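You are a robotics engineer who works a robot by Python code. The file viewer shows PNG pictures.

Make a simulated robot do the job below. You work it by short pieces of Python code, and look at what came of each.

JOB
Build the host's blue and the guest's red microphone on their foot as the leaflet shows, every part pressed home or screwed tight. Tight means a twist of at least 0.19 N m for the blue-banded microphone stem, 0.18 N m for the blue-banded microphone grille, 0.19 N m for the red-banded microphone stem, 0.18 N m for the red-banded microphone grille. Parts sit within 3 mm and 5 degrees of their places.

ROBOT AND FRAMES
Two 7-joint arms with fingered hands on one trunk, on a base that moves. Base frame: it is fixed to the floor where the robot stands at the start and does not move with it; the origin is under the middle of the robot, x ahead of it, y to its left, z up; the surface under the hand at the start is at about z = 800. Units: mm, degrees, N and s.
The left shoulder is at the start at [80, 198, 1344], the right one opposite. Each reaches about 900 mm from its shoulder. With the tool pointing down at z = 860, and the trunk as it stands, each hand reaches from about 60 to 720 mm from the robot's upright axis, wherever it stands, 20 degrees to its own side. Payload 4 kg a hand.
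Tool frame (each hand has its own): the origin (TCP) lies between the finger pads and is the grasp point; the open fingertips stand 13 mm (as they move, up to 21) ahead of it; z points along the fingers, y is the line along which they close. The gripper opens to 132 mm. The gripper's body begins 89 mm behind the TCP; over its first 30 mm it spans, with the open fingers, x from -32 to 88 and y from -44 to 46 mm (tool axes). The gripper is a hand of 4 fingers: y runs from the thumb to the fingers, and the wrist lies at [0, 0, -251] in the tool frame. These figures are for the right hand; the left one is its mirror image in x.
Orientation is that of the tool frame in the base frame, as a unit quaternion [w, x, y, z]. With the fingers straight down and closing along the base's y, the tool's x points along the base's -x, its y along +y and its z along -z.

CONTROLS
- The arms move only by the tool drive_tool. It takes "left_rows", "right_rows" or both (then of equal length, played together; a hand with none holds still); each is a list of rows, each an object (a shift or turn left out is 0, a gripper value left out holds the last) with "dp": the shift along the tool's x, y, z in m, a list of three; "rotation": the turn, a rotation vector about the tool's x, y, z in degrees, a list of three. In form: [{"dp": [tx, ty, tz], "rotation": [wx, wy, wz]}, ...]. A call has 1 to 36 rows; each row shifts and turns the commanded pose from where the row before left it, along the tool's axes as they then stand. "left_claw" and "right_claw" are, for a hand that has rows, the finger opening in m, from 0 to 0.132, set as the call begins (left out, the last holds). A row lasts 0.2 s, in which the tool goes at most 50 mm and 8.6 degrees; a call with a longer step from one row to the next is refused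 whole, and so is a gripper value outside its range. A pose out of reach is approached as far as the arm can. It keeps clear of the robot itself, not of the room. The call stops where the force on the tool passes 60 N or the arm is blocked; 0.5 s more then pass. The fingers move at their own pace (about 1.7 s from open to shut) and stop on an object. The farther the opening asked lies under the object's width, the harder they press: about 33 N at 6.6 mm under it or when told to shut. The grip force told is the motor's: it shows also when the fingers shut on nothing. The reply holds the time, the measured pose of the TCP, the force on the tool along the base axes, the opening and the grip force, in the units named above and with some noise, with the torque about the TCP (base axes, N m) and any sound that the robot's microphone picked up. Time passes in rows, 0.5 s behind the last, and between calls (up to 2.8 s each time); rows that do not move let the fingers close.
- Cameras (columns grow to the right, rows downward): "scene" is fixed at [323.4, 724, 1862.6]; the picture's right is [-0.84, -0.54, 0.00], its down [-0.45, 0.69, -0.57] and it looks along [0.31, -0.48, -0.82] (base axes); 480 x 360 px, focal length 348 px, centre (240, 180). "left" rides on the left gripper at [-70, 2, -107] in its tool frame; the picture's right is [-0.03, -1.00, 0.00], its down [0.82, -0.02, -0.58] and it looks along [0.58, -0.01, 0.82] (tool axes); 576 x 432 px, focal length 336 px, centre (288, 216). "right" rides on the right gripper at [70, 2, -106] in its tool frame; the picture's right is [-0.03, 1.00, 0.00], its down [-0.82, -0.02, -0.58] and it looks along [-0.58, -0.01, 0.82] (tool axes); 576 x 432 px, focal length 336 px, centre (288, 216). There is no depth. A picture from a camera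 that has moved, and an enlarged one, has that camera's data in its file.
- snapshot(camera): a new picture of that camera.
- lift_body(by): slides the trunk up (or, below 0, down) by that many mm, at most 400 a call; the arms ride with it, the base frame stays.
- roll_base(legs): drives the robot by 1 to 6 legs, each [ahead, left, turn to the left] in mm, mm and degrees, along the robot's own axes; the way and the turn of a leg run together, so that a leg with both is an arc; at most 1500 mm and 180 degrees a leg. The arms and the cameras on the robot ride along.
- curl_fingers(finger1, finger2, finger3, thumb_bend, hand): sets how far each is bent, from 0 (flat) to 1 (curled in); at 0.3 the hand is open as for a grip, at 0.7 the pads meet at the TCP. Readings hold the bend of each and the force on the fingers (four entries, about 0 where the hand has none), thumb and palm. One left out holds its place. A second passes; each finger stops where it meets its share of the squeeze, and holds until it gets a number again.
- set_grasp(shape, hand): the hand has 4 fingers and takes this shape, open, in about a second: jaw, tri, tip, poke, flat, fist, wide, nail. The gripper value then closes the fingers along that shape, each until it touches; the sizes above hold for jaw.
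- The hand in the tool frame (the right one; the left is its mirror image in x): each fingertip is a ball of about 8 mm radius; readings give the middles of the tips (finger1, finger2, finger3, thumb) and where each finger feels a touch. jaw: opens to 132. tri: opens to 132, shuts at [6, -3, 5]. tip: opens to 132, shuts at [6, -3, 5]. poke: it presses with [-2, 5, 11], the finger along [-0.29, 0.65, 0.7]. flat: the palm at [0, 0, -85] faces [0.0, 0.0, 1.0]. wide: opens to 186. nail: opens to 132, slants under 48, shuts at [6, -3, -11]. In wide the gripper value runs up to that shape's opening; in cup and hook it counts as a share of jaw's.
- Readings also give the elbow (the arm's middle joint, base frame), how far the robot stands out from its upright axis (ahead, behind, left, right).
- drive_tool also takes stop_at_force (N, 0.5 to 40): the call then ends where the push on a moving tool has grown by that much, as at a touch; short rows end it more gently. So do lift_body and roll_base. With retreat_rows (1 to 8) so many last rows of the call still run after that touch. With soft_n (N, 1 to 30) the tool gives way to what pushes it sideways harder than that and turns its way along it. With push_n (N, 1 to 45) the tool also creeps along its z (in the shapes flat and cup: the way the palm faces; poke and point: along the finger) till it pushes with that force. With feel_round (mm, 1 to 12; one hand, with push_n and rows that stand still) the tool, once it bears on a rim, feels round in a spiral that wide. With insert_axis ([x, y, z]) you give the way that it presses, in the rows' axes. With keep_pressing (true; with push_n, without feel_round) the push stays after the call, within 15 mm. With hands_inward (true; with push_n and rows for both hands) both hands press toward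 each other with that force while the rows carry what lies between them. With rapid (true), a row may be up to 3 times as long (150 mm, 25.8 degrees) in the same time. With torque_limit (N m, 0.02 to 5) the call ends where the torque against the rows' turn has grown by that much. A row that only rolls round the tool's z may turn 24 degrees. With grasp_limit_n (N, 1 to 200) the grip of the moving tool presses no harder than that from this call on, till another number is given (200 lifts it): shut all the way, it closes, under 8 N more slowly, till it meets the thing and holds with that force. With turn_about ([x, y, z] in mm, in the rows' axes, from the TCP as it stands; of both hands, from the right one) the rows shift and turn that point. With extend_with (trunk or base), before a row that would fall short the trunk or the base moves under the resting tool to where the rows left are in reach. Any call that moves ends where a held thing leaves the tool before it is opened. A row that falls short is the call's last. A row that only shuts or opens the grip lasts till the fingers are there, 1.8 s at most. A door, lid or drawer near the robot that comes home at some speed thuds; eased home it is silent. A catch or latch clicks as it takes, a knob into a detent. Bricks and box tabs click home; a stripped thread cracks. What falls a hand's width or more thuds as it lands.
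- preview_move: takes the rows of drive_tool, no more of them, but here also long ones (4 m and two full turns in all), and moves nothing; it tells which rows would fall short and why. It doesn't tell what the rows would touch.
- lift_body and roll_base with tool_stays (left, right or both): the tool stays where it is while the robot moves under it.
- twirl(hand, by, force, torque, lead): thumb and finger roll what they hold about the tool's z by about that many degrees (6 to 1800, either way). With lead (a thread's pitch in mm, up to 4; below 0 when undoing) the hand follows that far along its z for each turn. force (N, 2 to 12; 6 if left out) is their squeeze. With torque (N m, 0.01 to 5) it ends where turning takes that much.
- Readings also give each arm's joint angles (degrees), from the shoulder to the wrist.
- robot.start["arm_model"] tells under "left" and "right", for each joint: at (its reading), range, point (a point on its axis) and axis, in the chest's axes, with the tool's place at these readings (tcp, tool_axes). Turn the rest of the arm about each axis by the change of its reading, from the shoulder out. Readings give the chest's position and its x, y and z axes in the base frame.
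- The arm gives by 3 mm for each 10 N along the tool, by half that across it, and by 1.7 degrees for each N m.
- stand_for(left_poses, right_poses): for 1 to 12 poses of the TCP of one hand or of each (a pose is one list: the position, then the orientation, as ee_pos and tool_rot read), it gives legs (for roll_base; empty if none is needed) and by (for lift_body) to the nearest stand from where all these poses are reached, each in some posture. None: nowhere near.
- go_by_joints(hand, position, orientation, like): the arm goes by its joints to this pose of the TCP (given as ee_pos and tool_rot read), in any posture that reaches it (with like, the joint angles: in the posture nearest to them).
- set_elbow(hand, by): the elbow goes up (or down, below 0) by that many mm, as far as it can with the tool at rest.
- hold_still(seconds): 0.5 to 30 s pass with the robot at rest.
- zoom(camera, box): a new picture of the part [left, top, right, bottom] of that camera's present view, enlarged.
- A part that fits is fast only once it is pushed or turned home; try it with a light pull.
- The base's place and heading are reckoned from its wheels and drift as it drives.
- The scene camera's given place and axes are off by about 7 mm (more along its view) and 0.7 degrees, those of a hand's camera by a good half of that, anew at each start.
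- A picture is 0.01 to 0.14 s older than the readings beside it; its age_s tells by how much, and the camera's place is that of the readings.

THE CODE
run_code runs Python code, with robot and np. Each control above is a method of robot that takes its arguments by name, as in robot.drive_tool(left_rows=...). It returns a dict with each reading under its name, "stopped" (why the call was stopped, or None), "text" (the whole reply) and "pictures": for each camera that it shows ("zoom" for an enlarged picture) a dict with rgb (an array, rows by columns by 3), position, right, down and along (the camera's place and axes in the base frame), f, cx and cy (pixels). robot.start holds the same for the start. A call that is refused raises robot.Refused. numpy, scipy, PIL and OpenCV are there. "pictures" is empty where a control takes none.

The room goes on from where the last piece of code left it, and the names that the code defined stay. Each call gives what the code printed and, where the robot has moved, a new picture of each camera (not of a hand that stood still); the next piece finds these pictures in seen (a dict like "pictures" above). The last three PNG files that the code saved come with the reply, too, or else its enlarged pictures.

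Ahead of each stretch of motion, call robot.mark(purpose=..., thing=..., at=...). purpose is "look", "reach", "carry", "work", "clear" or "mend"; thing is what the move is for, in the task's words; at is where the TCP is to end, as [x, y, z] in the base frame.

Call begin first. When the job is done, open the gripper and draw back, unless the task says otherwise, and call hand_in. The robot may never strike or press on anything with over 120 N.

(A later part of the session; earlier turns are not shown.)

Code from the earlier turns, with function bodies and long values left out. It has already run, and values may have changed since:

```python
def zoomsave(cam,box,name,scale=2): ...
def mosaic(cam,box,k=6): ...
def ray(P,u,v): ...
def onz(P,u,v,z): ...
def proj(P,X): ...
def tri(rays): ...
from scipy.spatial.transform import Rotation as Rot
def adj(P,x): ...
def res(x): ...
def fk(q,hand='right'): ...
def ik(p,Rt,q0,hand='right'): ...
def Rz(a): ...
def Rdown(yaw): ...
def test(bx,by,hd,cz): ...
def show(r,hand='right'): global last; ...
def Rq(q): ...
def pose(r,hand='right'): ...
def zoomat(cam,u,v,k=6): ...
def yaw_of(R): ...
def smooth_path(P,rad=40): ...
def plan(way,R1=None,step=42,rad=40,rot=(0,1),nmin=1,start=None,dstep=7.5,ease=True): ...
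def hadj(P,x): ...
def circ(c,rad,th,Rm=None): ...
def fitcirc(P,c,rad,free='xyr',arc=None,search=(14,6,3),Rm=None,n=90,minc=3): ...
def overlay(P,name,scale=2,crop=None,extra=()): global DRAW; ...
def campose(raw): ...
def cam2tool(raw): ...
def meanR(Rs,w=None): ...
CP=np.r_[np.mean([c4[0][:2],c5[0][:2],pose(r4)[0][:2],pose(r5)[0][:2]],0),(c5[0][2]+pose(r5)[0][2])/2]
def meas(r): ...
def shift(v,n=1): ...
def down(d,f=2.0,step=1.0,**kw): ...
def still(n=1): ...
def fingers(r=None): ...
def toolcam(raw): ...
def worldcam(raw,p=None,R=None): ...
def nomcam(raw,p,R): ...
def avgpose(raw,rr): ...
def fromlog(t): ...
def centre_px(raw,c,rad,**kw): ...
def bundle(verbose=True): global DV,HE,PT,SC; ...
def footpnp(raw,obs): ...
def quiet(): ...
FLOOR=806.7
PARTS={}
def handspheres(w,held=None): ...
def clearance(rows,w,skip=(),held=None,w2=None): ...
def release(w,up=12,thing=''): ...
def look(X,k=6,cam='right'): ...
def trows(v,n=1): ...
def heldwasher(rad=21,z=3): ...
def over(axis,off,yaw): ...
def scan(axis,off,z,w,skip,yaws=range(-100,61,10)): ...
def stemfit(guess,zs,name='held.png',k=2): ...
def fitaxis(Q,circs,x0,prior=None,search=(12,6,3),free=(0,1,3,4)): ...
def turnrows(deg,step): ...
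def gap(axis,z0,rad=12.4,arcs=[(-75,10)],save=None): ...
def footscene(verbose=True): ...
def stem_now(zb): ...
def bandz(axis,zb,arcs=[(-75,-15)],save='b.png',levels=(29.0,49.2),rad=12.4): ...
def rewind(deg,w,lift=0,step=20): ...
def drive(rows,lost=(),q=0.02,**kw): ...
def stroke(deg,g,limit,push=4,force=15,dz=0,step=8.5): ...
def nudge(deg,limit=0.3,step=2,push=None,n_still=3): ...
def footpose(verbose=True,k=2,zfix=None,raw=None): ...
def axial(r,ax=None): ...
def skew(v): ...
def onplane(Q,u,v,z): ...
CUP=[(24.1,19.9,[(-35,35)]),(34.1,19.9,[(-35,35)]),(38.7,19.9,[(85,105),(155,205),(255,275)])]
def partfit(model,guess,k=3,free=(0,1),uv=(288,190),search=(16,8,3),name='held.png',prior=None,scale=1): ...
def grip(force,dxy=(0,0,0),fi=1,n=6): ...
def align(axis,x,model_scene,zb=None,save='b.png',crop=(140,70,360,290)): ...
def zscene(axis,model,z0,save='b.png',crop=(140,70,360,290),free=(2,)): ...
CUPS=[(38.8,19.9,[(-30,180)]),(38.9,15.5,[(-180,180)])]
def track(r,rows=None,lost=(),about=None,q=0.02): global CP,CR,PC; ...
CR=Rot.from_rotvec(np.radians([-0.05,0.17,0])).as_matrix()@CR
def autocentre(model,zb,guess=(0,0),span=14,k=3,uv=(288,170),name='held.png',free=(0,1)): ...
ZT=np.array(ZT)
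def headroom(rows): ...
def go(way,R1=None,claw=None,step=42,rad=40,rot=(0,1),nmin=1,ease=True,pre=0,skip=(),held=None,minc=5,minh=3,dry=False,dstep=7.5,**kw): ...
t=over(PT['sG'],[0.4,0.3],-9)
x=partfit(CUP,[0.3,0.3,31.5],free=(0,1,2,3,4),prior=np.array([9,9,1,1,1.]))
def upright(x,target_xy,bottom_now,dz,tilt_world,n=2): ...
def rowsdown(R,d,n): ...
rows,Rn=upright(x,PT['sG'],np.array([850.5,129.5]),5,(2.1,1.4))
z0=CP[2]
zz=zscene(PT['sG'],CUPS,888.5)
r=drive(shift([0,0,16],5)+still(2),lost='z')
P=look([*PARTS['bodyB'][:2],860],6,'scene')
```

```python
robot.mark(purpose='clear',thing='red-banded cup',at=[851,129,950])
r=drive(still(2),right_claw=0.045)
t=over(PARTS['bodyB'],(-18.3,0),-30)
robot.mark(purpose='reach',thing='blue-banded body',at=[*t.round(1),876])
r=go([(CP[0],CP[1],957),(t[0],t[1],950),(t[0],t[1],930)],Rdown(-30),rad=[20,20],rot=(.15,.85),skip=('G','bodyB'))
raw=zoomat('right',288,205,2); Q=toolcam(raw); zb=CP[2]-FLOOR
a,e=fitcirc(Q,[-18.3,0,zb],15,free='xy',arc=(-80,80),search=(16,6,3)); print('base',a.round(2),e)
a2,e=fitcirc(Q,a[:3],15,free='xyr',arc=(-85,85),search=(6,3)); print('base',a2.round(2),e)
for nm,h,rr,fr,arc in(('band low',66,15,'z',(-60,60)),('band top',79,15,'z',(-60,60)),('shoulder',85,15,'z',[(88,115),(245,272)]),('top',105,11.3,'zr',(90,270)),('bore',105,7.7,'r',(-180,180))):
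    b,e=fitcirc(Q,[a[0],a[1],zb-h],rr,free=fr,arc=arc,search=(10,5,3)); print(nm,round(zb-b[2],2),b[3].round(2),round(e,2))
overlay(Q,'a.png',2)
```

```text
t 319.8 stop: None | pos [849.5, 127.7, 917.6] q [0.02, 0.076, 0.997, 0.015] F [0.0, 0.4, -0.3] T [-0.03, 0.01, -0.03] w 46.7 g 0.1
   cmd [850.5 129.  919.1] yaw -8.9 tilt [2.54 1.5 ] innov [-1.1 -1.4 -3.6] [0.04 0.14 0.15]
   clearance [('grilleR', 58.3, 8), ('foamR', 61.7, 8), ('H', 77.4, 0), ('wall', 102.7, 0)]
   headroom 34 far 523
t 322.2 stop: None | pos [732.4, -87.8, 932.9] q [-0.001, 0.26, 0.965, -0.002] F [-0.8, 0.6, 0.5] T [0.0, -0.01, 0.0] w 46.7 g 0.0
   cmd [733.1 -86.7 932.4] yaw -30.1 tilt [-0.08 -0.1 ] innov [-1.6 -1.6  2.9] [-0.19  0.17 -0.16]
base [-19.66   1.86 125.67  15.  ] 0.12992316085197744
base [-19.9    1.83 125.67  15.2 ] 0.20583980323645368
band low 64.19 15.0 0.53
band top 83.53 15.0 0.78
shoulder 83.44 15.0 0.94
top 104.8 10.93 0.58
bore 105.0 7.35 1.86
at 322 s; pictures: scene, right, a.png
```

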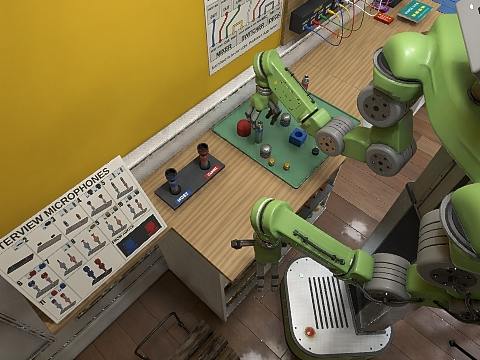

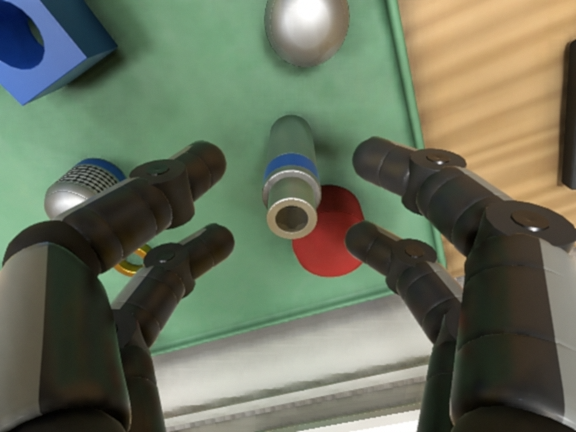

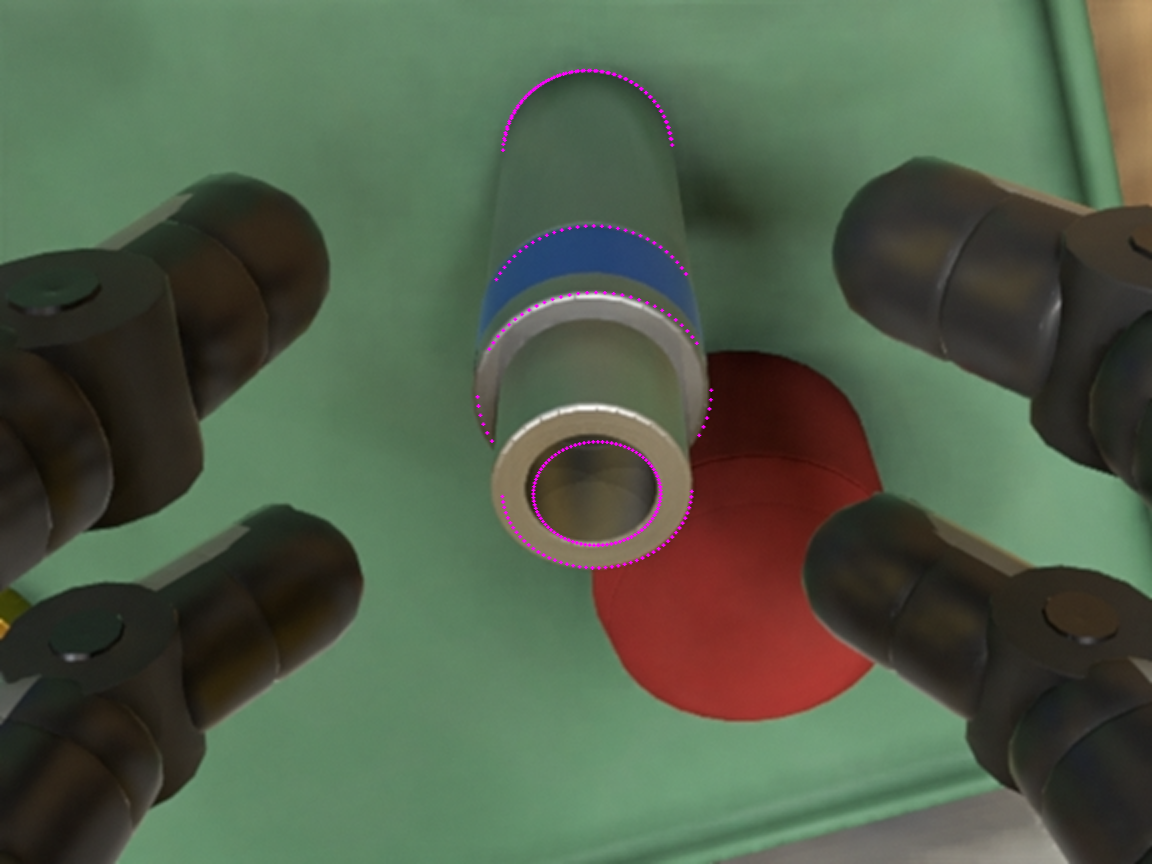

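```python
t=CP+CR@[-1.1,1.3,0]
r=go([(t[0],t[1],910),(t[0],t[1],874)],Rdown(-30),rad=10,step=20,skip=('bodyB',))
raw=zoomat('right',288,240,2); Q=toolcam(raw); zb=CP[2]-FLOOR; DRAW=[]
x,e=fitaxis(Q,[(0,15,[(-80,80)]),(64.2,15,[(-65,65)]),(78,15,[(-65,65)]),(104.3,11.4,[(80,280)])],[-18.3,0,zb,0,0,-1],free=(0,1,3,4),search=(16,6,3)); print(x.round(2),e)
ax=np.array([np.radians(x[3]),np.radians(x[4]),-1])
for nm,h,rr,fr,arc in(('band low',64.2,15,'z',(-60,60)),('band top',78,15,'z',(-60,60)),('shoulder',84,15,'zr',[(85,115),(245,275)]),('top',104.3,11.4,'zr',(80,280)),('bore',104.3,7.7,'zr',(-180,180))):
    b,e=fitcirc(Q,x[:3]+h*ax,rr,free=fr,arc=arc,search=(6,4,3)); print(nm,round(zb-b[2],2),b[3].round(2),round(e,2))
overlay(Q,'a.png',2)
```

```text
clearance [('grilleR', 16.4, 2), ('foamR', 32.5, 2), ('cubeB', 68.4, 2), ('capB', 80.7, 2)]
   headroom 68 far 418
t 323.4 stop: None | pos [734.3, -86.1, 874.8] q [-0.001, 0.26, 0.965, -0.002] F [-1.2, -0.6, 0.0] T [-0.04, -0.02, -0.01] w 46.7 g 0.1
   cmd [734.5 -86.1 874.4] yaw -30.0 tilt [-0.05 -0.06] innov [-0.4  0.   0.8] [-0.19  0.17 -0.16]
[-18.73   0.42  67.69   0.16  -0.34] 0.2840506953999439
band low 64.21 15.0 0.23
band top 78.35 15.0 0.13
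shoulder 83.72 15.02 0.38
top 103.88 11.51 0.04
bore 103.83 7.61 0.07
at 323 s; pictures: scene, right, a.png
```

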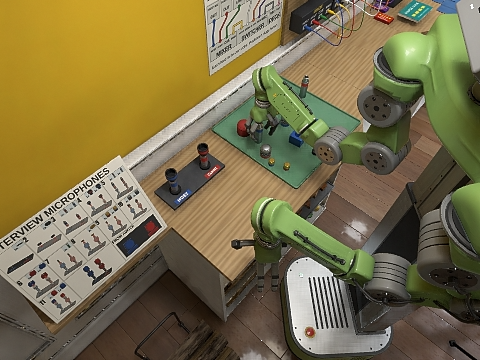

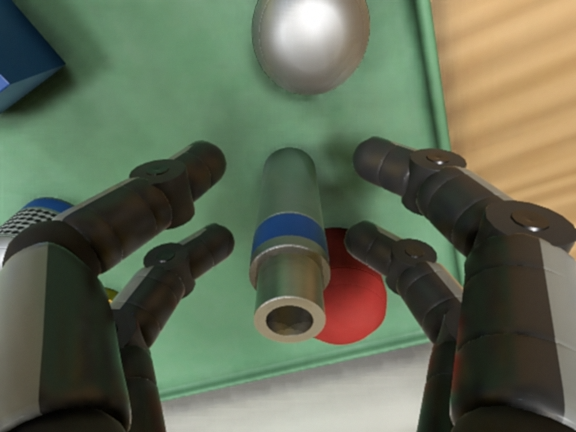

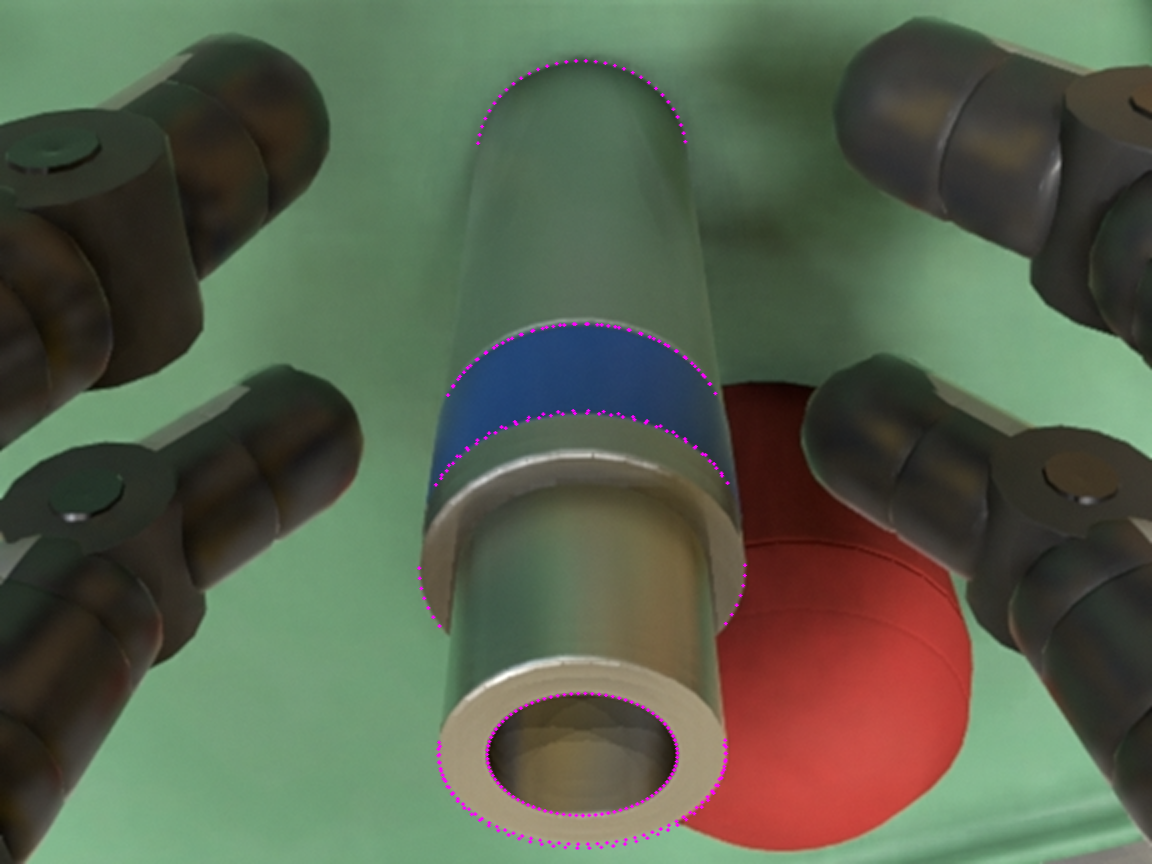

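```python
BODY=[(64.2,15,[(-65,65)]),(78.3,15,[(-65,65)]),(83.7,15,[(88,112),(248,272)]),(103.9,11.5,[(80,280)]),(103.85,7.6,[(-180,180)])]
r=grip(26,[-0.2,0.2,0])
x=partfit(BODY,[-18.5,0.3,67.5],k=3,uv=(288,275),free=(0,1,2,3,4),prior=np.array([9,9,1,2,2.]))
del PARTS['bodyB']
t=over(PT['sH'],x,-9)
robot.mark(purpose='carry',thing='blue-banded body',at=[*t.round(1),974])
r=go([(CP[0],CP[1],965),(800,60,1015),(t[0],t[1],1015),(t[0],t[1],1003)],Rdown(-9),rad=[35,60,12],rot=(.2,.9),skip=('H',),minh=0)
x=partfit(BODY,x,k=3,uv=(288,275),free=(0,1,2,3,4),prior=np.array([9,9,1,2,2.]))
BODYS=[(0,15,[(-75,75)])]
H_,S_,b0=align(PT['sH'],x,BODYS,crop=(130,20,350,260))
```

```text
t 329.7 stop: None | pos [736.3, -86.2, 874.8] q [-0.001, 0.26, 0.965, -0.002] F [0.9, 0.3, -1.9] T [0.02, 0.01, 0.0] w 7.9 g 26.2
   cmd [734.9 -86.1 874.4] yaw -30.0 tilt [-0.06 -0.06] innov [ 1.5 -0.1  0.4] [-0.14  0.12 -0.11]
   tips [[18.4, 4.5, 3.6], [-18.3, 19.7, 4.2], [-18.5, -20.1, 3.5], [18.1, -4.2, 3.8]] ff [0.0, 23.5, 23.4, 0.0, 0.1, 0.0] touch [None, [-19.1, 13.6, 4.5], [-17.7, -14.8, 4.0], None]
   part in tool [-18.54  -0.37  66.38   0.44  -0.25] 0.22
   clearance [('grilleR', 13.0, 0), ('foamR', 32.8, 0), ('G', 75.4, 8), ('cubeB', 77.9, 0)]
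   headroom 6 far 578
t 331.6 stop: None | pos [750.9, -52.5, 974.0] q [-0.001, 0.247, 0.969, -0.002] F [-0.6, -0.3, -1.4] T [0.03, 0.02, 0.0] w 7.9 g 26.3
   cmd [750.9 -52.5 974. ] yaw -28.6 tilt [-0.17 -0.19] innov [-104.8 -333.4  -29. ] [ -0.22   0.13 -19.6 ]
   !! right hand out of reach, approached as far as the arm can: row 5 (row 5: joint 3, 6 at its end (1 is at the shoulder); short by 41.0 mm and 3.0 degrees)
Traceback (most recent call last):
  File "code90", line 8, in <module>
    r=go([(CP[0],CP[1],965),(800,60,1015),(t[0],t[1],1015),(t[0],t[1],1003)],Rdown(-9),rad=[35,60,12],rot=(.2,.9),skip=('H',),minh=0)
  File "code85", line 18, in go
    if 'out of reach' in r['text'] or (r['stopped'] and 'stop_at_force' not in kw): raise RuntimeError('stopped')
                                                                                    ^^^^^^^^^^^^^^^^^^^^^^^^^^^^^
RuntimeError: stopped
at 332 s; pictures: scene, right, held.png
```

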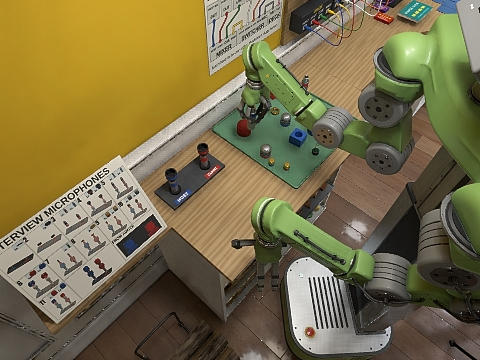

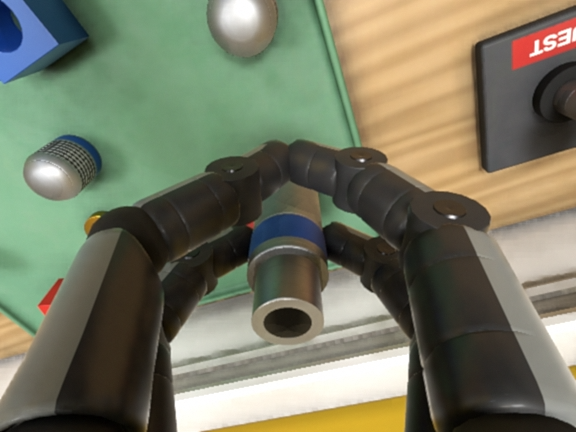

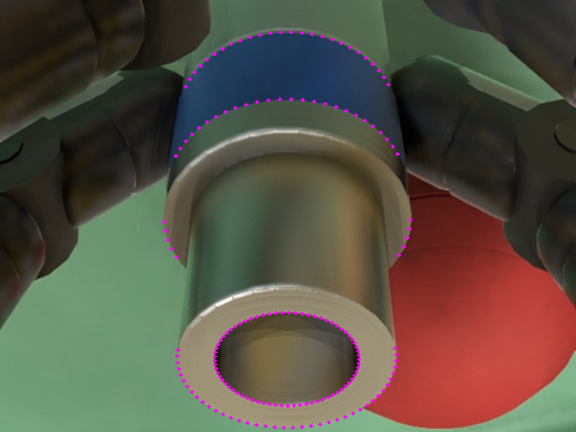

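```python
def lift(by,**kw):
    global CP
    r=robot.lift_body(by=by,**kw); show(r)
    if not kw.get('tool_stays'): CP=CP+[0,0,by]
    track(r,None,'z'); print('   chest',r['chest position']); return r
PC=np.diag([4,4,4,*(np.radians([.3,.3,.4])**2)])
r=lift(36)
t=over(PT['sH'],x,-9)
r=go([(835,40,1012),(t[0],t[1],1012),(t[0],t[1],1003)],Rdown(-9),rad=[90,10],rot=(.1,.9),skip=('H',),minh=0,step=36)
x=partfit(BODY,x,k=3,uv=(288,275),free=(0,1,2,3,4),prior=np.array([9,9,1,2,2.]))
BODYS=[(0,15,[(-75,75)])]
H_,S_,b0=align(PT['sH'],x,BODYS,crop=(130,20,350,260))
```

```text
t 334.8 stop: None | pos [751.1, -51.8, 1009.6] q [-0.001, 0.247, 0.969, -0.002] F [1.3, -0.2, -1.1] T [0.03, 0.03, -0.01] w 7.9 g 25.7
   cmd [ 751.1  -51.9 1009.6] yaw -28.6 tilt [-0.17 -0.19] innov [ 0.2  0.7 -0.4] [-0.  0. -0.]
   chest [180.0, 103.1, 1328.0]
   clearance [('G', 72.9, 6), ('wall', 124.8, 6), ('foamR', 134.0, 1), ('grilleR', 135.1, 0)]
   headroom 15 far 582
t 338.8 stop: None | pos [856.2, 279.8, 1004.3] q [0.003, 0.079, 0.997, -0.001] F [0.9, 0.6, -0.8] T [0.02, 0.02, 0.0] w 7.9 g 25.9
   cmd [ 856.2  280.3 1003.7] yaw -9.1 tilt [ 0.15 -0.02] innov [ 0.5 -1.1  1.3] [-0.14 -0.33 -0.06]
   part in tool [-18.7   -0.36  66.62   0.39  -0.22] 0.25
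   vision tool [ 855.41  281.25 1004.02] rot [-0.09  0.06  0.15] minus cmd [-0.75  0.93  0.29] n 144 res 0.29
   hand [[874.6, 278.7, 935.1], [874.0, 278.0, 937.1], [873.5, 277.4, 939.2]] free [873.9 277.9 937.4] cmd [874.7 277.  937.2]
   scene [[875.4, 276.5, 935.1], [874.2, 277.5, 937.1], [873.1, 278.4, 939.2]]
   axis [873.9 277.6]
at 340 s; pictures: scene, right, left, held.png, b.png
```

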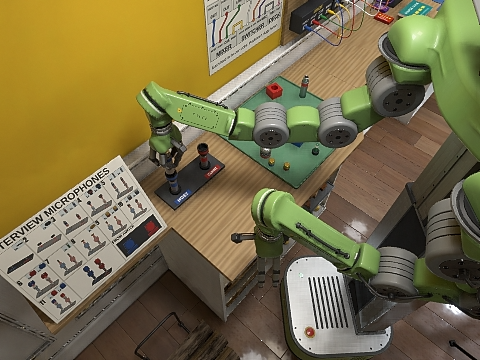

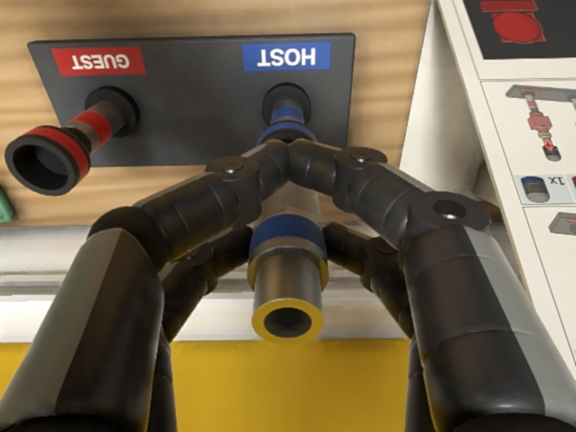

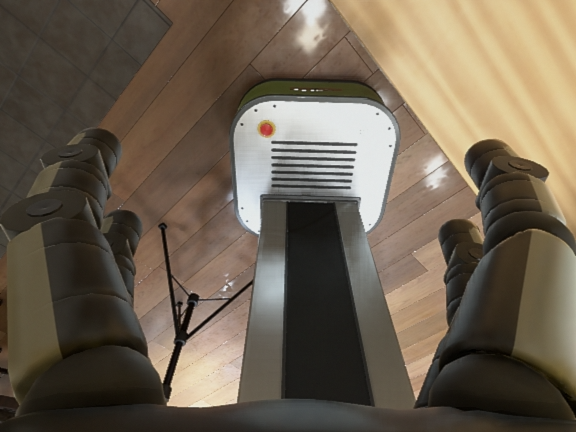

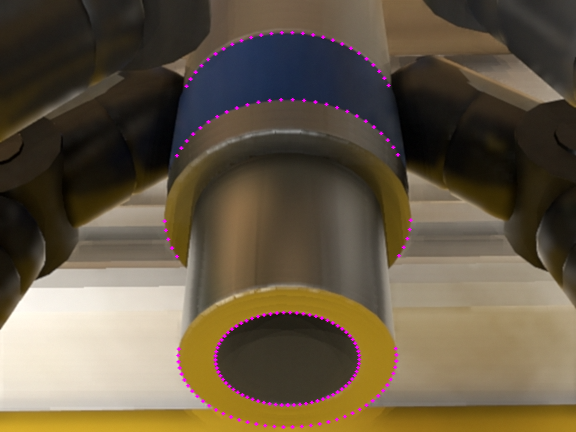

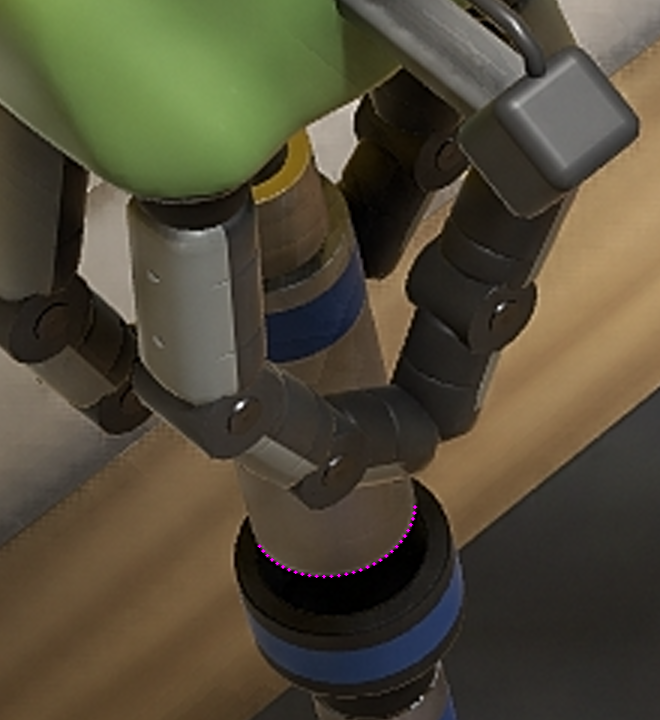

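```python
z0=CP[2]
r=drive(rowsdown(CR,8,2)+rowsdown(CR,27,15),lost='z',stop_at_force=6); fingers(); print('sank',z0-CP[2],'bottom',CP[2]-66.5)
BODYZ=[(64.2,15,[(0,70)]),(78.3,15,[(0,70)])]
print(zscene(PT['sH'],BODYZ,CP[2]-66.5,crop=(130,0,350,260)))
x=partfit(BODY,x,k=3,uv=(288,275),free=(0,1,2,3,4),prior=np.array([9,9,1,2,2.]))
```

```text
t 346.1 stop: None | pos [856.1, 280.8, 972.4] q [0.005, 0.079, 0.997, -0.002] F [2.1, -2.7, 3.7] T [-0.05, -0.06, -0.01] w 7.9 g 26.2
   cmd [856.1 280.4 970.2] yaw -9.1 tilt [ 0.17 -0.03] innov [-0.6  1.2  1.4] [-0.26 -0.4   0.01]
   !! heard: snap
   tips [[18.4, 4.5, 3.6], [-18.3, 19.7, 4.2], [-18.5, -20.1, 3.5], [18.1, -4.2, 3.8]] ff [0.2, 23.5, 24.8, 0.0, 0.0, 0.1] touch [None, [-18.5, 14.4, 4.3], [-18.7, -14.9, 4.3], None]
sank 33.55913849240824 bottom 903.678501504032
(array([873.93, 277.62, 907.25,   0.  ,   0.  ]), 0.06)
   part in tool [-1.808e+01 -6.800e-01  6.622e+01 -3.500e-01 -2.000e-02] 0.25
at 347 s; pictures: scene, right, b.png, held.png
```

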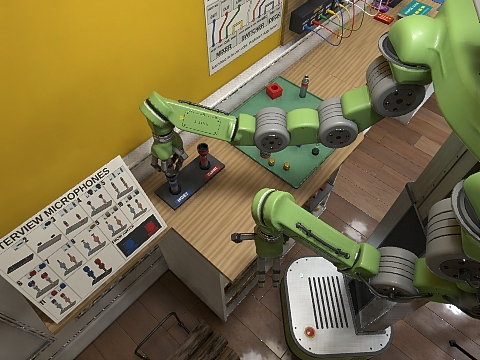

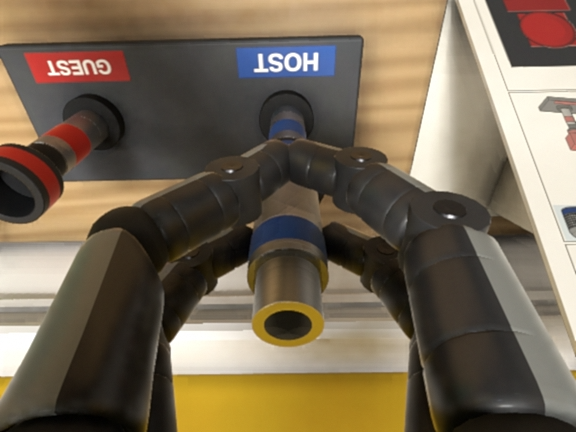

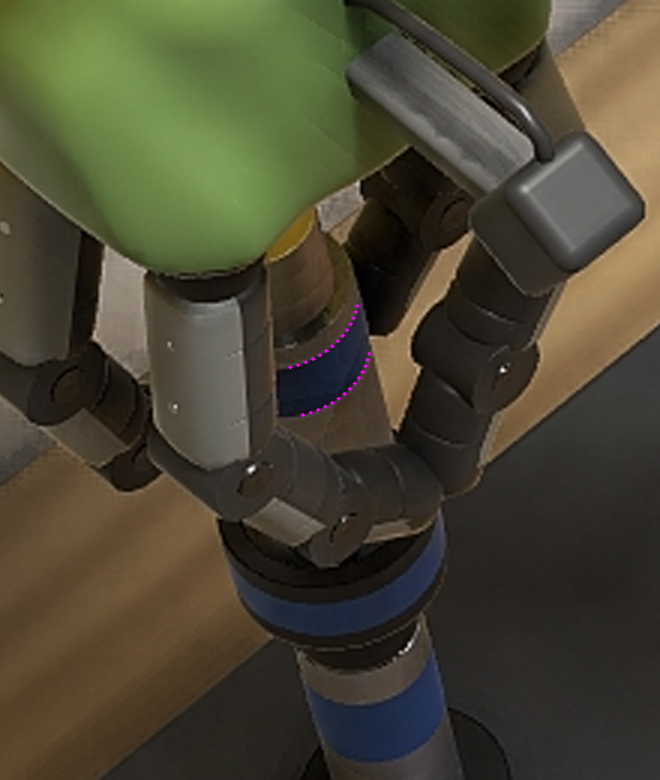

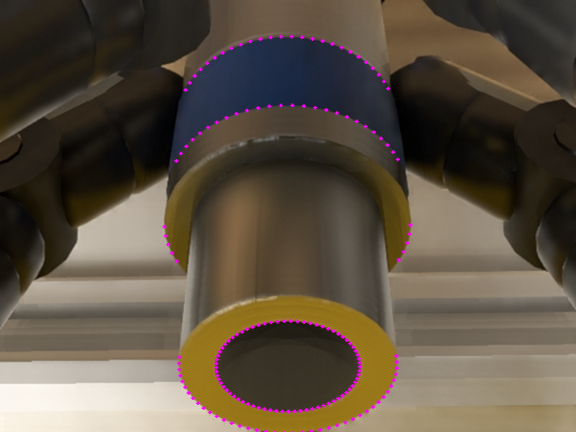

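```python
def presspull(axis,model,z0,thing,press=7,pull=5.5,crop=(130,0,350,260)):
    robot.mark(purpose='work',thing=thing,at=CP.round(0).tolist())
    r=drive(rowsdown(CR,press,3)+still(2),lost='z'); print('   pressed',r.get('right_mean force'),zscene(axis,model,z0,save=None))
    up=r['right_mean force'][2]*0.62+3
    r=drive(rowsdown(CR,-up,4)+still(2),lost='z'); print('   pulled',r.get('right_mean force'),zscene(axis,model,z0,crop=crop)); return r
r=presspull(PT['sH'],BODYZ,907,'blue-banded body')
```

```text
t 348.3 stop: None | pos [857.0, 279.9, 971.6] q [0.01, 0.08, 0.997, -0.001] F [-0.6, -2.4, 12.5] T [-0.1, -0.18, -0.02] w 8.0 g 26.3
   cmd [856.2 280.4 964.1] yaw -9.1 tilt [ 0.19 -0.02] innov [1.  0.1 0.9] [ 0.12 -0.42 -0.05]
   pressed [0.21, -2.63, 12.87] (array([873.93, 277.62, 907.62,   0.  ,   0.  ]), 0.0)
t 350.1 stop: None | pos [856.7, 279.8, 972.7] q [0.003, 0.078, 0.997, -0.002] F [3.5, -1.1, -1.6] T [-0.01, 0.02, -0.01] w 7.9 g 25.4
   cmd [856.2 280.4 973.7] yaw -9.1 tilt [ 0.2  -0.03] innov [-0.4 -0.3 -1.4] [-0.23 -0.13  0.13]
   pulled [2.55, -1.71, -1.18] (array([873.93, 277.62, 907.32,   0.  ,   0.  ]), 0.25)
at 351 s; pictures: scene, b.png
```

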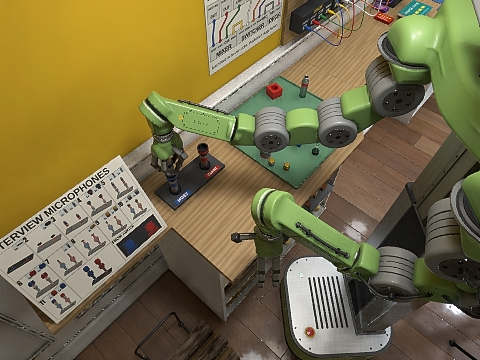

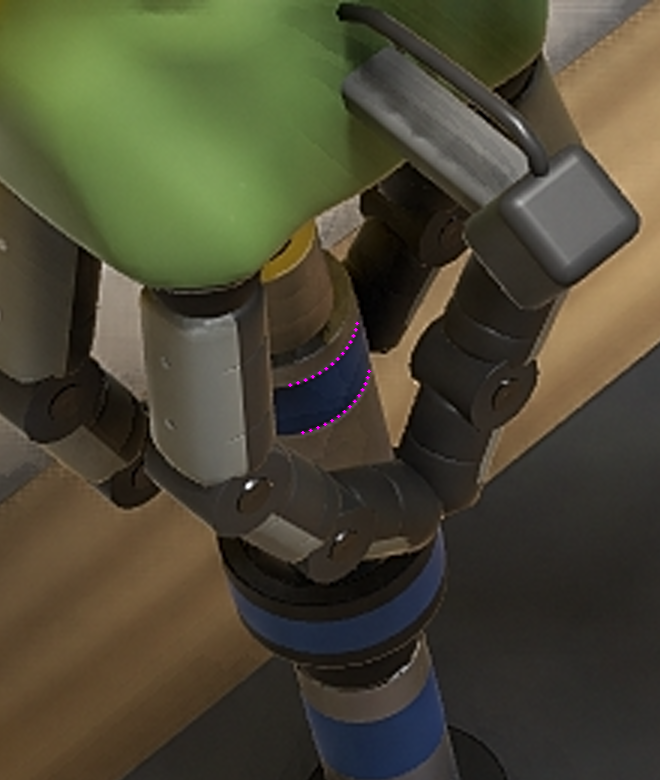

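```python
r=drive(rowsdown(CR,-5,2)+still(2),lost='z'); zz=zscene(PT['sH'],BODYZ,907,save=None); print('   pulled',r.get('right_mean force'),zz)
assert zz[0][2]<908.5
PARTS['H']=[*PT['sH'][:2],15,1011.3]
robot.mark(purpose='clear',thing='blue-banded body',at=[856,280,1035])
r=drive(still(2),right_claw=0.046)
t=over(PARTS['bodyR'],(-18.3,0),-35)
robot.mark(purpose='reach',thing='red-banded body',at=[*t.round(1),875])
# draw back towards the robot's right and down; the open fingers first rise over the body's top
r=go([(CP[0],CP[1],1040),(835,60,1030),(800,-220,965),(t[0],t[1],950),(t[0],t[1],928)],Rdown(-35),rad=[18,90,90,18],rot=(.2,.85),skip=('bodyR',),minc=2,minh=15)
BODYF=[(0,15,[(-80,80)])]+BODY
x=autocentre(BODYF,CP[2]-FLOOR,guess=(-18.3,0),k=2,uv=(288,205))
```

```text
t 353.4 stop: None | pos [856.9, 280.0, 973.7] q [-0.002, 0.078, 0.997, 0.0] F [3.7, -0.1, -7.8] T [0.03, 0.11, 0.07] w 7.4 g 26.4
   cmd [856.2 280.4 978.4] yaw -9.1 tilt [ 0.19 -0.04] innov [-0.2 -0.3 -0.3] [-0.04  0.09 -0.09]
   pulled [4.25, -0.61, -8.04] (array([873.93, 277.62, 907.27,   0.  ,   0.  ]), 0.03)
t 356.3 stop: None | pos [856.8, 280.1, 973.7] q [-0.003, 0.078, 0.997, 0.0] F [-0.9, 0.2, 0.5] T [0.01, -0.01, 0.0] w 45.1 g 0.0
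   cmd [856.2 280.3 975.7] yaw -9.1 tilt [ 0.16 -0.03] innov [ 0.6 -0.3 -4.7] [0.06 0.53 0.12]
   clearance [('H', 3.1, 2), ('G', 89.2, 7), ('grilleB', 91.2, 17), ('cubeR', 93.3, 21)]
   headroom 83 far 583
t 361.2 stop: None | pos [708.0, -418.6, 930.0] q [-0.002, 0.298, 0.954, 0.0] F [0.3, -1.0, 0.0] T [-0.02, -0.02, 0.05] w 44.6 g 0.0
   cmd [ 707.5 -419.2  929.6] yaw -34.9 tilt [-0.05 -0.01] innov [1.6 0.7 2. ] [0.07 0.22 0.31]
   part in tool [-18.29  -0.92 122.91   0.     0.  ] 0.01
at 361 s; pictures: scene, right, held.png
```

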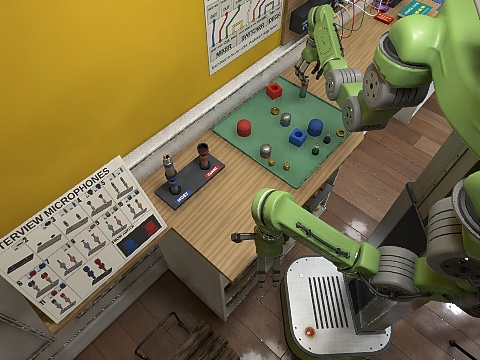

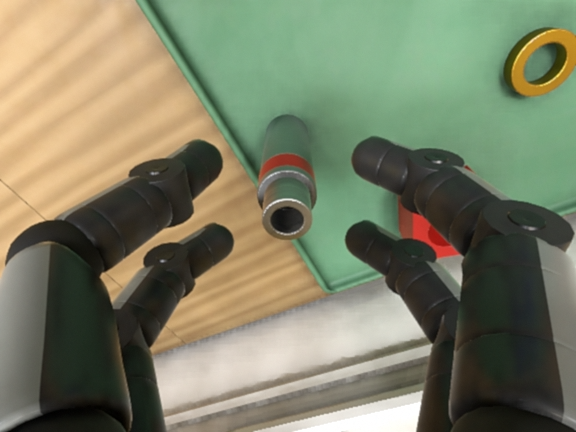

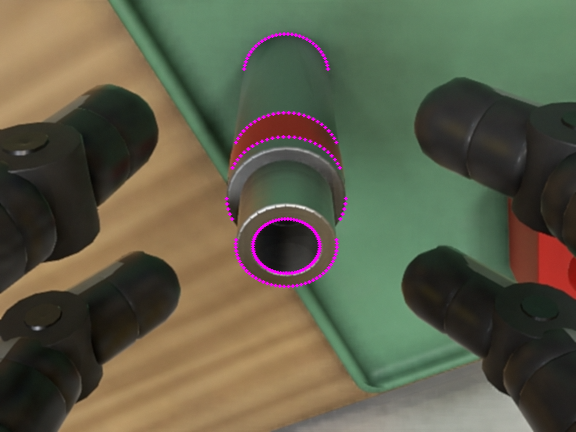

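```python
t=CP+CR@[0,-0.7,0]
r=go([(t[0],t[1],910),(t[0],t[1],874)],Rdown(-35),rad=10,step=20,skip=('bodyR',))
x=partfit(BODYF,[-18.3,0,CP[2]-FLOOR],k=2,uv=(288,240),free=(0,1))
assert np.hypot(x[0]+18.3,x[1])<3
r=grip(26,[(x[0]+18.5)*.7,x[1]*.7,0])
x=partfit(BODY,[-18.5,-0.2,x[2]-1],k=3,uv=(288,275),free=(0,1,2,3,4),prior=np.array([9,9,1,2,2.]))
del PARTS['bodyR']
t=over(PT['sG'],x,-9)
robot.mark(purpose='carry',thing='red-banded body',at=[*t.round(1),974])
r=go([(CP[0],CP[1],970),(805,-170,1018),(t[0],t[1],1018),(t[0],t[1],1003)],Rdown(-9),rad=[45,120,14],rot=(.2,.9),skip=('G',),minh=25,held=(0,60,67))
x=partfit(BODY,x,k=3,uv=(288,275),free=(0,1,2,3,4),prior=np.array([9,9,1,2,2.]))
H_,S_,b0=align(PT['sG'],x,BODYS,crop=(130,20,350,260))
```

```text
clearance [('cubeR', 57.9, 2), ('grilleB', 101.7, 2), ('ringB', 107.4, 2), ('foamB', 127.9, 2)]
   headroom 257 far 574
t 362.1 stop: None | pos [708.3, -418.3, 875.1] q [-0.002, 0.298, 0.954, 0.0] F [-0.8, 0.3, -0.4] T [0.0, 0.0, 0.04] w 44.6 g 0.0
   cmd [ 707.6 -419.5  874.5] yaw -35.0 tilt [-0.04  0.02] innov [1.2 1.5 1.1] [0.07 0.22 0.31]
   part in tool [-19.1   -0.71  67.77   0.     0.  ] 0.47
t 365.3 stop: None | pos [707.7, -419.6, 875.1] q [-0.002, 0.298, 0.954, 0.0] F [-1.1, -0.1, -1.8] T [0.04, 0.0, 0.0] w 3.9 g 25.9
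   cmd [ 707.6 -420.1  874.5] yaw -35.0 tilt [-0.04  0.02] innov [0.1 0.5 0.6] [0.05 0.18 0.26]
   tips [[18.6, 7.9, 5.2], [-17.6, 17.5, 3.9], [-17.6, -19.7, 4.9], [17.9, -1.9, 4.3]] ff [0.0, 23.2, 23.1, 0.0, 0.1, 0.1] touch [None, [-18.1, 13.3, 4.0], [-18.5, -15.5, 5.6], None]
   part in tool [-18.77  -1.11  66.27   0.43   0.22] 0.27
   clearance [('cubeR', 65.3, 0), ('foamR', 79.7, 10), ('grilleB', 80.7, 6), ('H', 82.2, 17)]
   headroom 64 far 570
t 369.4 stop: None | pos [833.7, 133.2, 1004.3] q [0.002, 0.077, 0.997, 0.0] F [0.1, -0.7, -1.4] T [0.0, 0.0, 0.02] w 3.9 g 25.3
   cmd [ 832.7  133.2 1003.6] yaw -9.0 tilt [0.04 0.02] innov [1.4 0.  1.3] [-0.02 -0.23  0.17]
   part in tool [-18.88  -0.99  66.45   0.32   0.11] 0.27
   vision tool [ 832.17  133.76 1003.12] rot [-0.04  0.04  0.17] minus cmd [-0.5   0.61 -0.43] n 144 res 0.28
   hand [[850.9, 129.1, 935.1], [850.6, 130.1, 937.1], [850.2, 130.5, 939.1]] free [850.7 129.9 936.7] cmd [851.2 129.2 937.1]
   scene [[851.7, 127.7, 935.1], [850.6, 129.0, 937.1], [849.4, 130.2, 939.1]]
   axis [850.7 129.2]
at 370 s; pictures: scene, right, held.png, b.png
```

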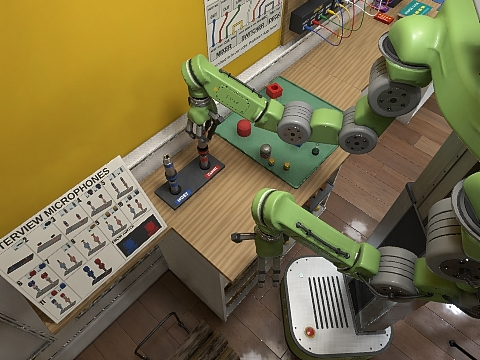

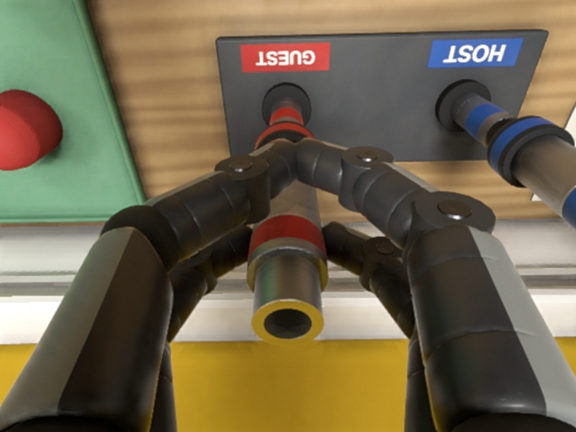

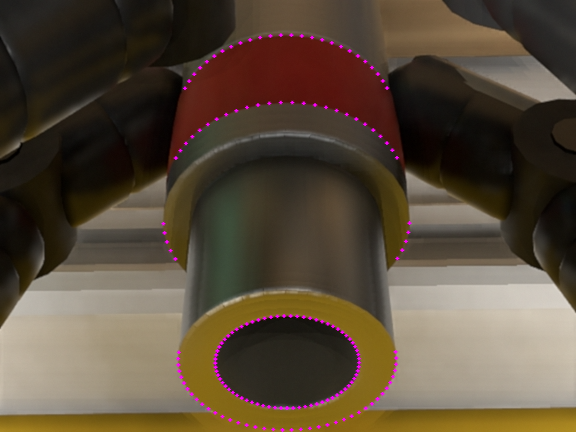

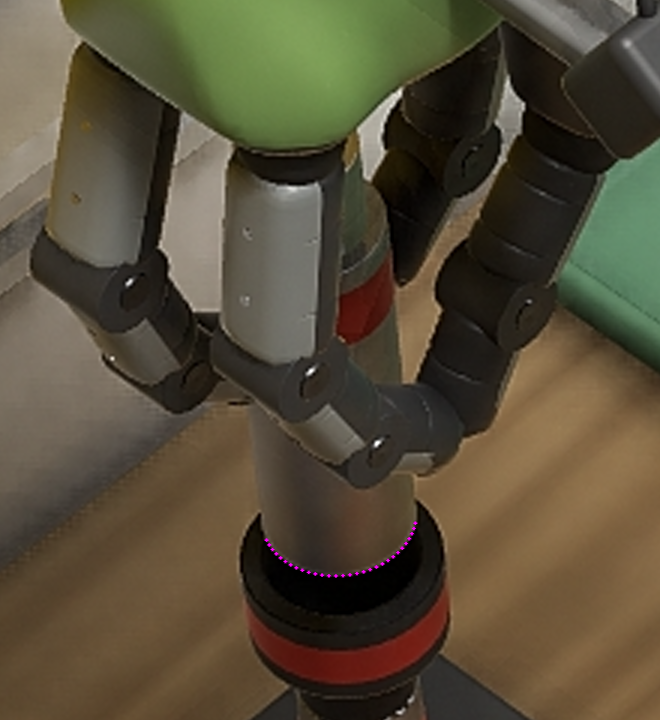

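```python
z0=CP[2]
r=drive(rowsdown(CR,8,2)+rowsdown(CR,24,12)+rowsdown(CR,10,5)+still(2),lost='z',stop_at_force=13); fingers(); print('sank',z0-CP[2],r.get('right_mean force'))
BODYZG=[(64.2,15,[(25,75)]),(78.3,15,[(25,75)])]
zz=zscene(PT['sG'],BODYZG,907,crop=(130,0,350,260)); print(zz)
assert zz[0][2]<909 and 'snap' in r['text']
robot.mark(purpose='work',thing='red-banded body',at=[833,133,974])
up=max(0,r['right_ft_force'][2])*0.65+6
r=drive(rowsdown(CR,-up,4)+still(2),lost='z'); print('   pulled',r.get('right_mean force'),zscene(PT['sG'],BODYZG,907,save=None))
```

```text
t 374.1 stop: stopped in row 20 (right hand): the force on the tool changed by as much as was asked; the commanded pose now lies on the row's line, as far along as the tool got | pos [833.1, 132.3, 970.8] q [0.01, 0.079, 0.997, 0.001] F [-0.3, -2.4, 2.8] T [-0.06, -0.06, -0.03] w 4.3 g 25.7
   cmd [832.7 133.1 969.1] yaw -9.0 tilt [0.06 0.02] innov [ 0.5 -0.3  7.6] [ 0.   -1.11 -0.04]
   !! heard: snap
   tips [[18.6, 7.9, 5.2], [-17.6, 17.5, 3.9], [-18.1, -19.4, 4.4], [17.9, -1.9, 4.3]] ff [0.1, 24.7, 26.7, 0.0, 0.0, 0.0] touch [None, [-18.4, 13.2, 4.2], [-18.4, -15.9, 4.3], None]
sank 34.44007251367293 None
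(array([850.7 , 129.16, 907.8 ,   0.  ,   0.  ]), 0.22)
t 375.5 stop: None | pos [833.8, 133.9, 977.9] q [0.008, 0.078, 0.997, 0.001] F [0.0, 0.4, -0.2] T [-0.01, 0.01, 0.0] w 3.8 g 26.2
   cmd [832.9 133.3 977.9] yaw -9.0 tilt [0.18 0.01] innov [1.1 0.8 1. ] [ 0.02 -0.86  0.08]
   !! heard: pop
   pulled [-0.35, -0.16, -2.17] (array([850.7 , 129.16, 900.8 ,   0.  ,   0.  ]), 0.39)
at 376 s; pictures: scene, right, b.png
```

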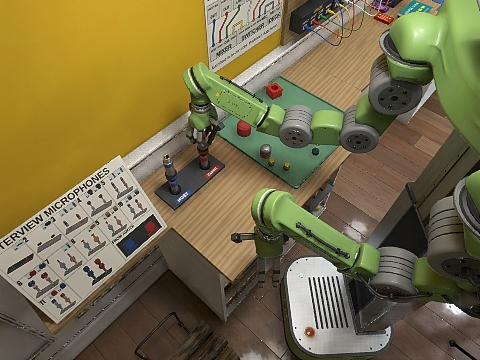

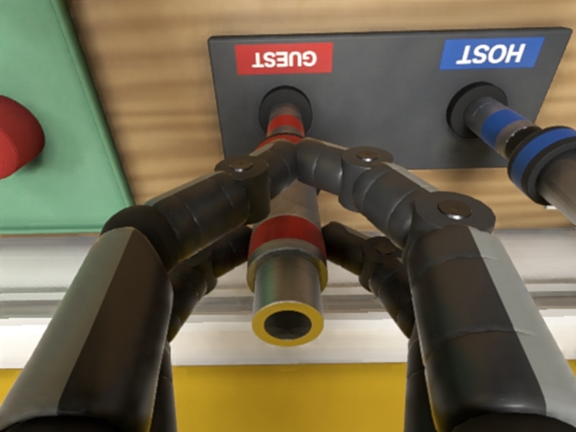

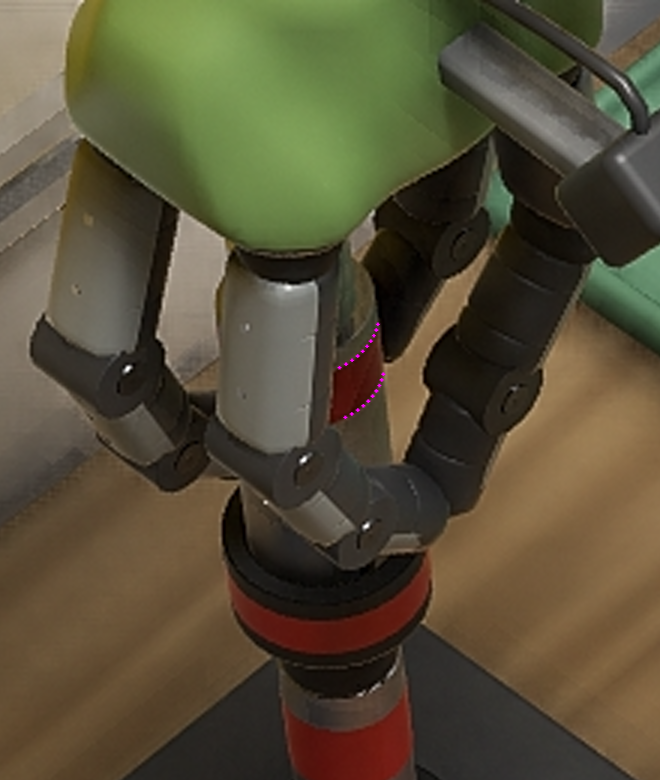

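```python
CUPB=[(24.1,19.9,[(-70,70)]),(34.1,19.9,[(-70,70)])]
for z in(887,893): print('cup G',z,zscene(PT['sG'],CUPB,z,save=None))
print('cup H',zscene(PT['sH'],CUPB,887,save=None))
print('body G',zscene(PT['sG'],BODYZG,913.5,crop=(130,0,350,300)))
```

```text
cup G 887 (array([850.7 , 129.16, 886.09,   0.  ,   0.  ]), 0.13)
cup G 893 (array([850.7 , 129.16, 890.09,   0.  ,   0.  ]), 0.91)
cup H (array([873.93, 277.62, 886.22,   0.  ,   0.  ]), 0.23)
body G (array([850.7 , 129.16, 913.42,   0.  ,   0.  ]), 0.21)
at 376 s; pictures: b.png
```

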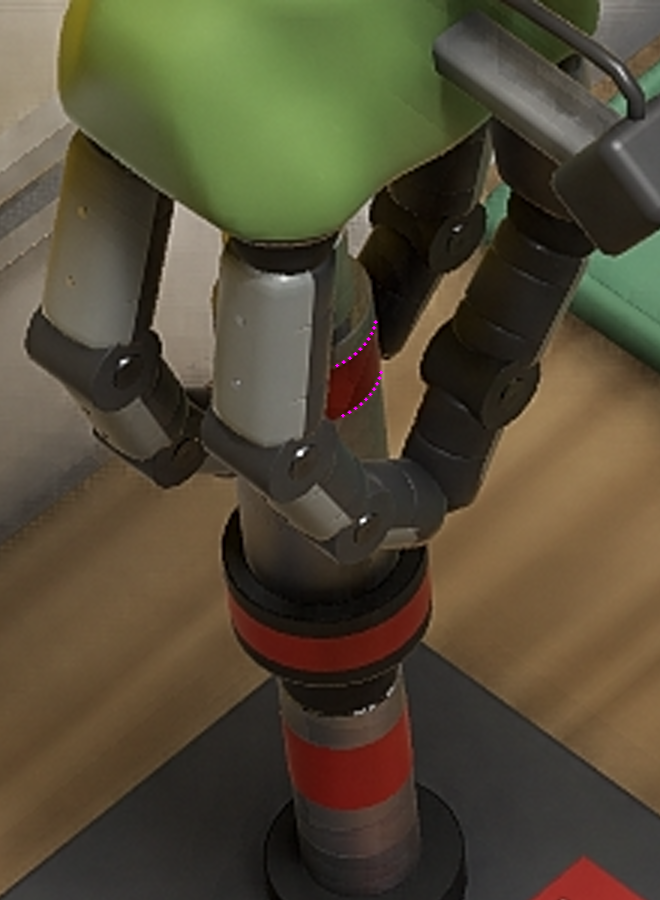

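```python
robot.mark(purpose='mend',thing='red-banded body',at=[833,133,972])
r=drive(rowsdown(CR,8,4)+rowsdown(CR,9,4)+still(2),lost='z'); print(r.get('right_mean force'),zscene(PT['sG'],BODYZG,907,save=None))
f0=r['right_mean force'][2]
r=drive(rowsdown(CR,-f0*0.55,3)+still(2),lost='z'); print(r.get('right_mean force'),zscene(PT['sG'],BODYZG,907,crop=(130,0,350,300)))
```

```text
t 377.7 stop: None | pos [833.3, 132.5, 969.4] q [0.017, 0.079, 0.997, 0.001] F [-3.2, -2.3, 15.8] T [-0.12, -0.21, -0.05] w 4.1 g 26.0
   cmd [833.  133.3 959.9] yaw -9.0 tilt [0.2  0.01] innov [ 1.2 -0.2 -1. ] [ 0.31 -1.14  0.13]
   !! heard: snap
[-3.24, -2.17, 14.8] (array([850.7 , 129.16, 908.  ,   0.  ,   0.  ]), 0.2)
t 378.8 stop: None | pos [833.2, 133.3, 972.1] q [0.011, 0.08, 0.997, 0.0] F [-2.0, -2.1, 3.8] T [-0.08, -0.08, -0.02] w 4.1 g 26.2
   cmd [833.  133.3 969.8] yaw -9.1 tilt [0.22 0.02] innov [0.7 0.6 1.8] [ 0.13 -0.81 -0.07]
[-2.19, -2.06, 3.71] (array([850.7 , 129.16, 907.75,   0.  ,   0.  ]), 0.25)
at 379 s; pictures: scene, right, b.png
```

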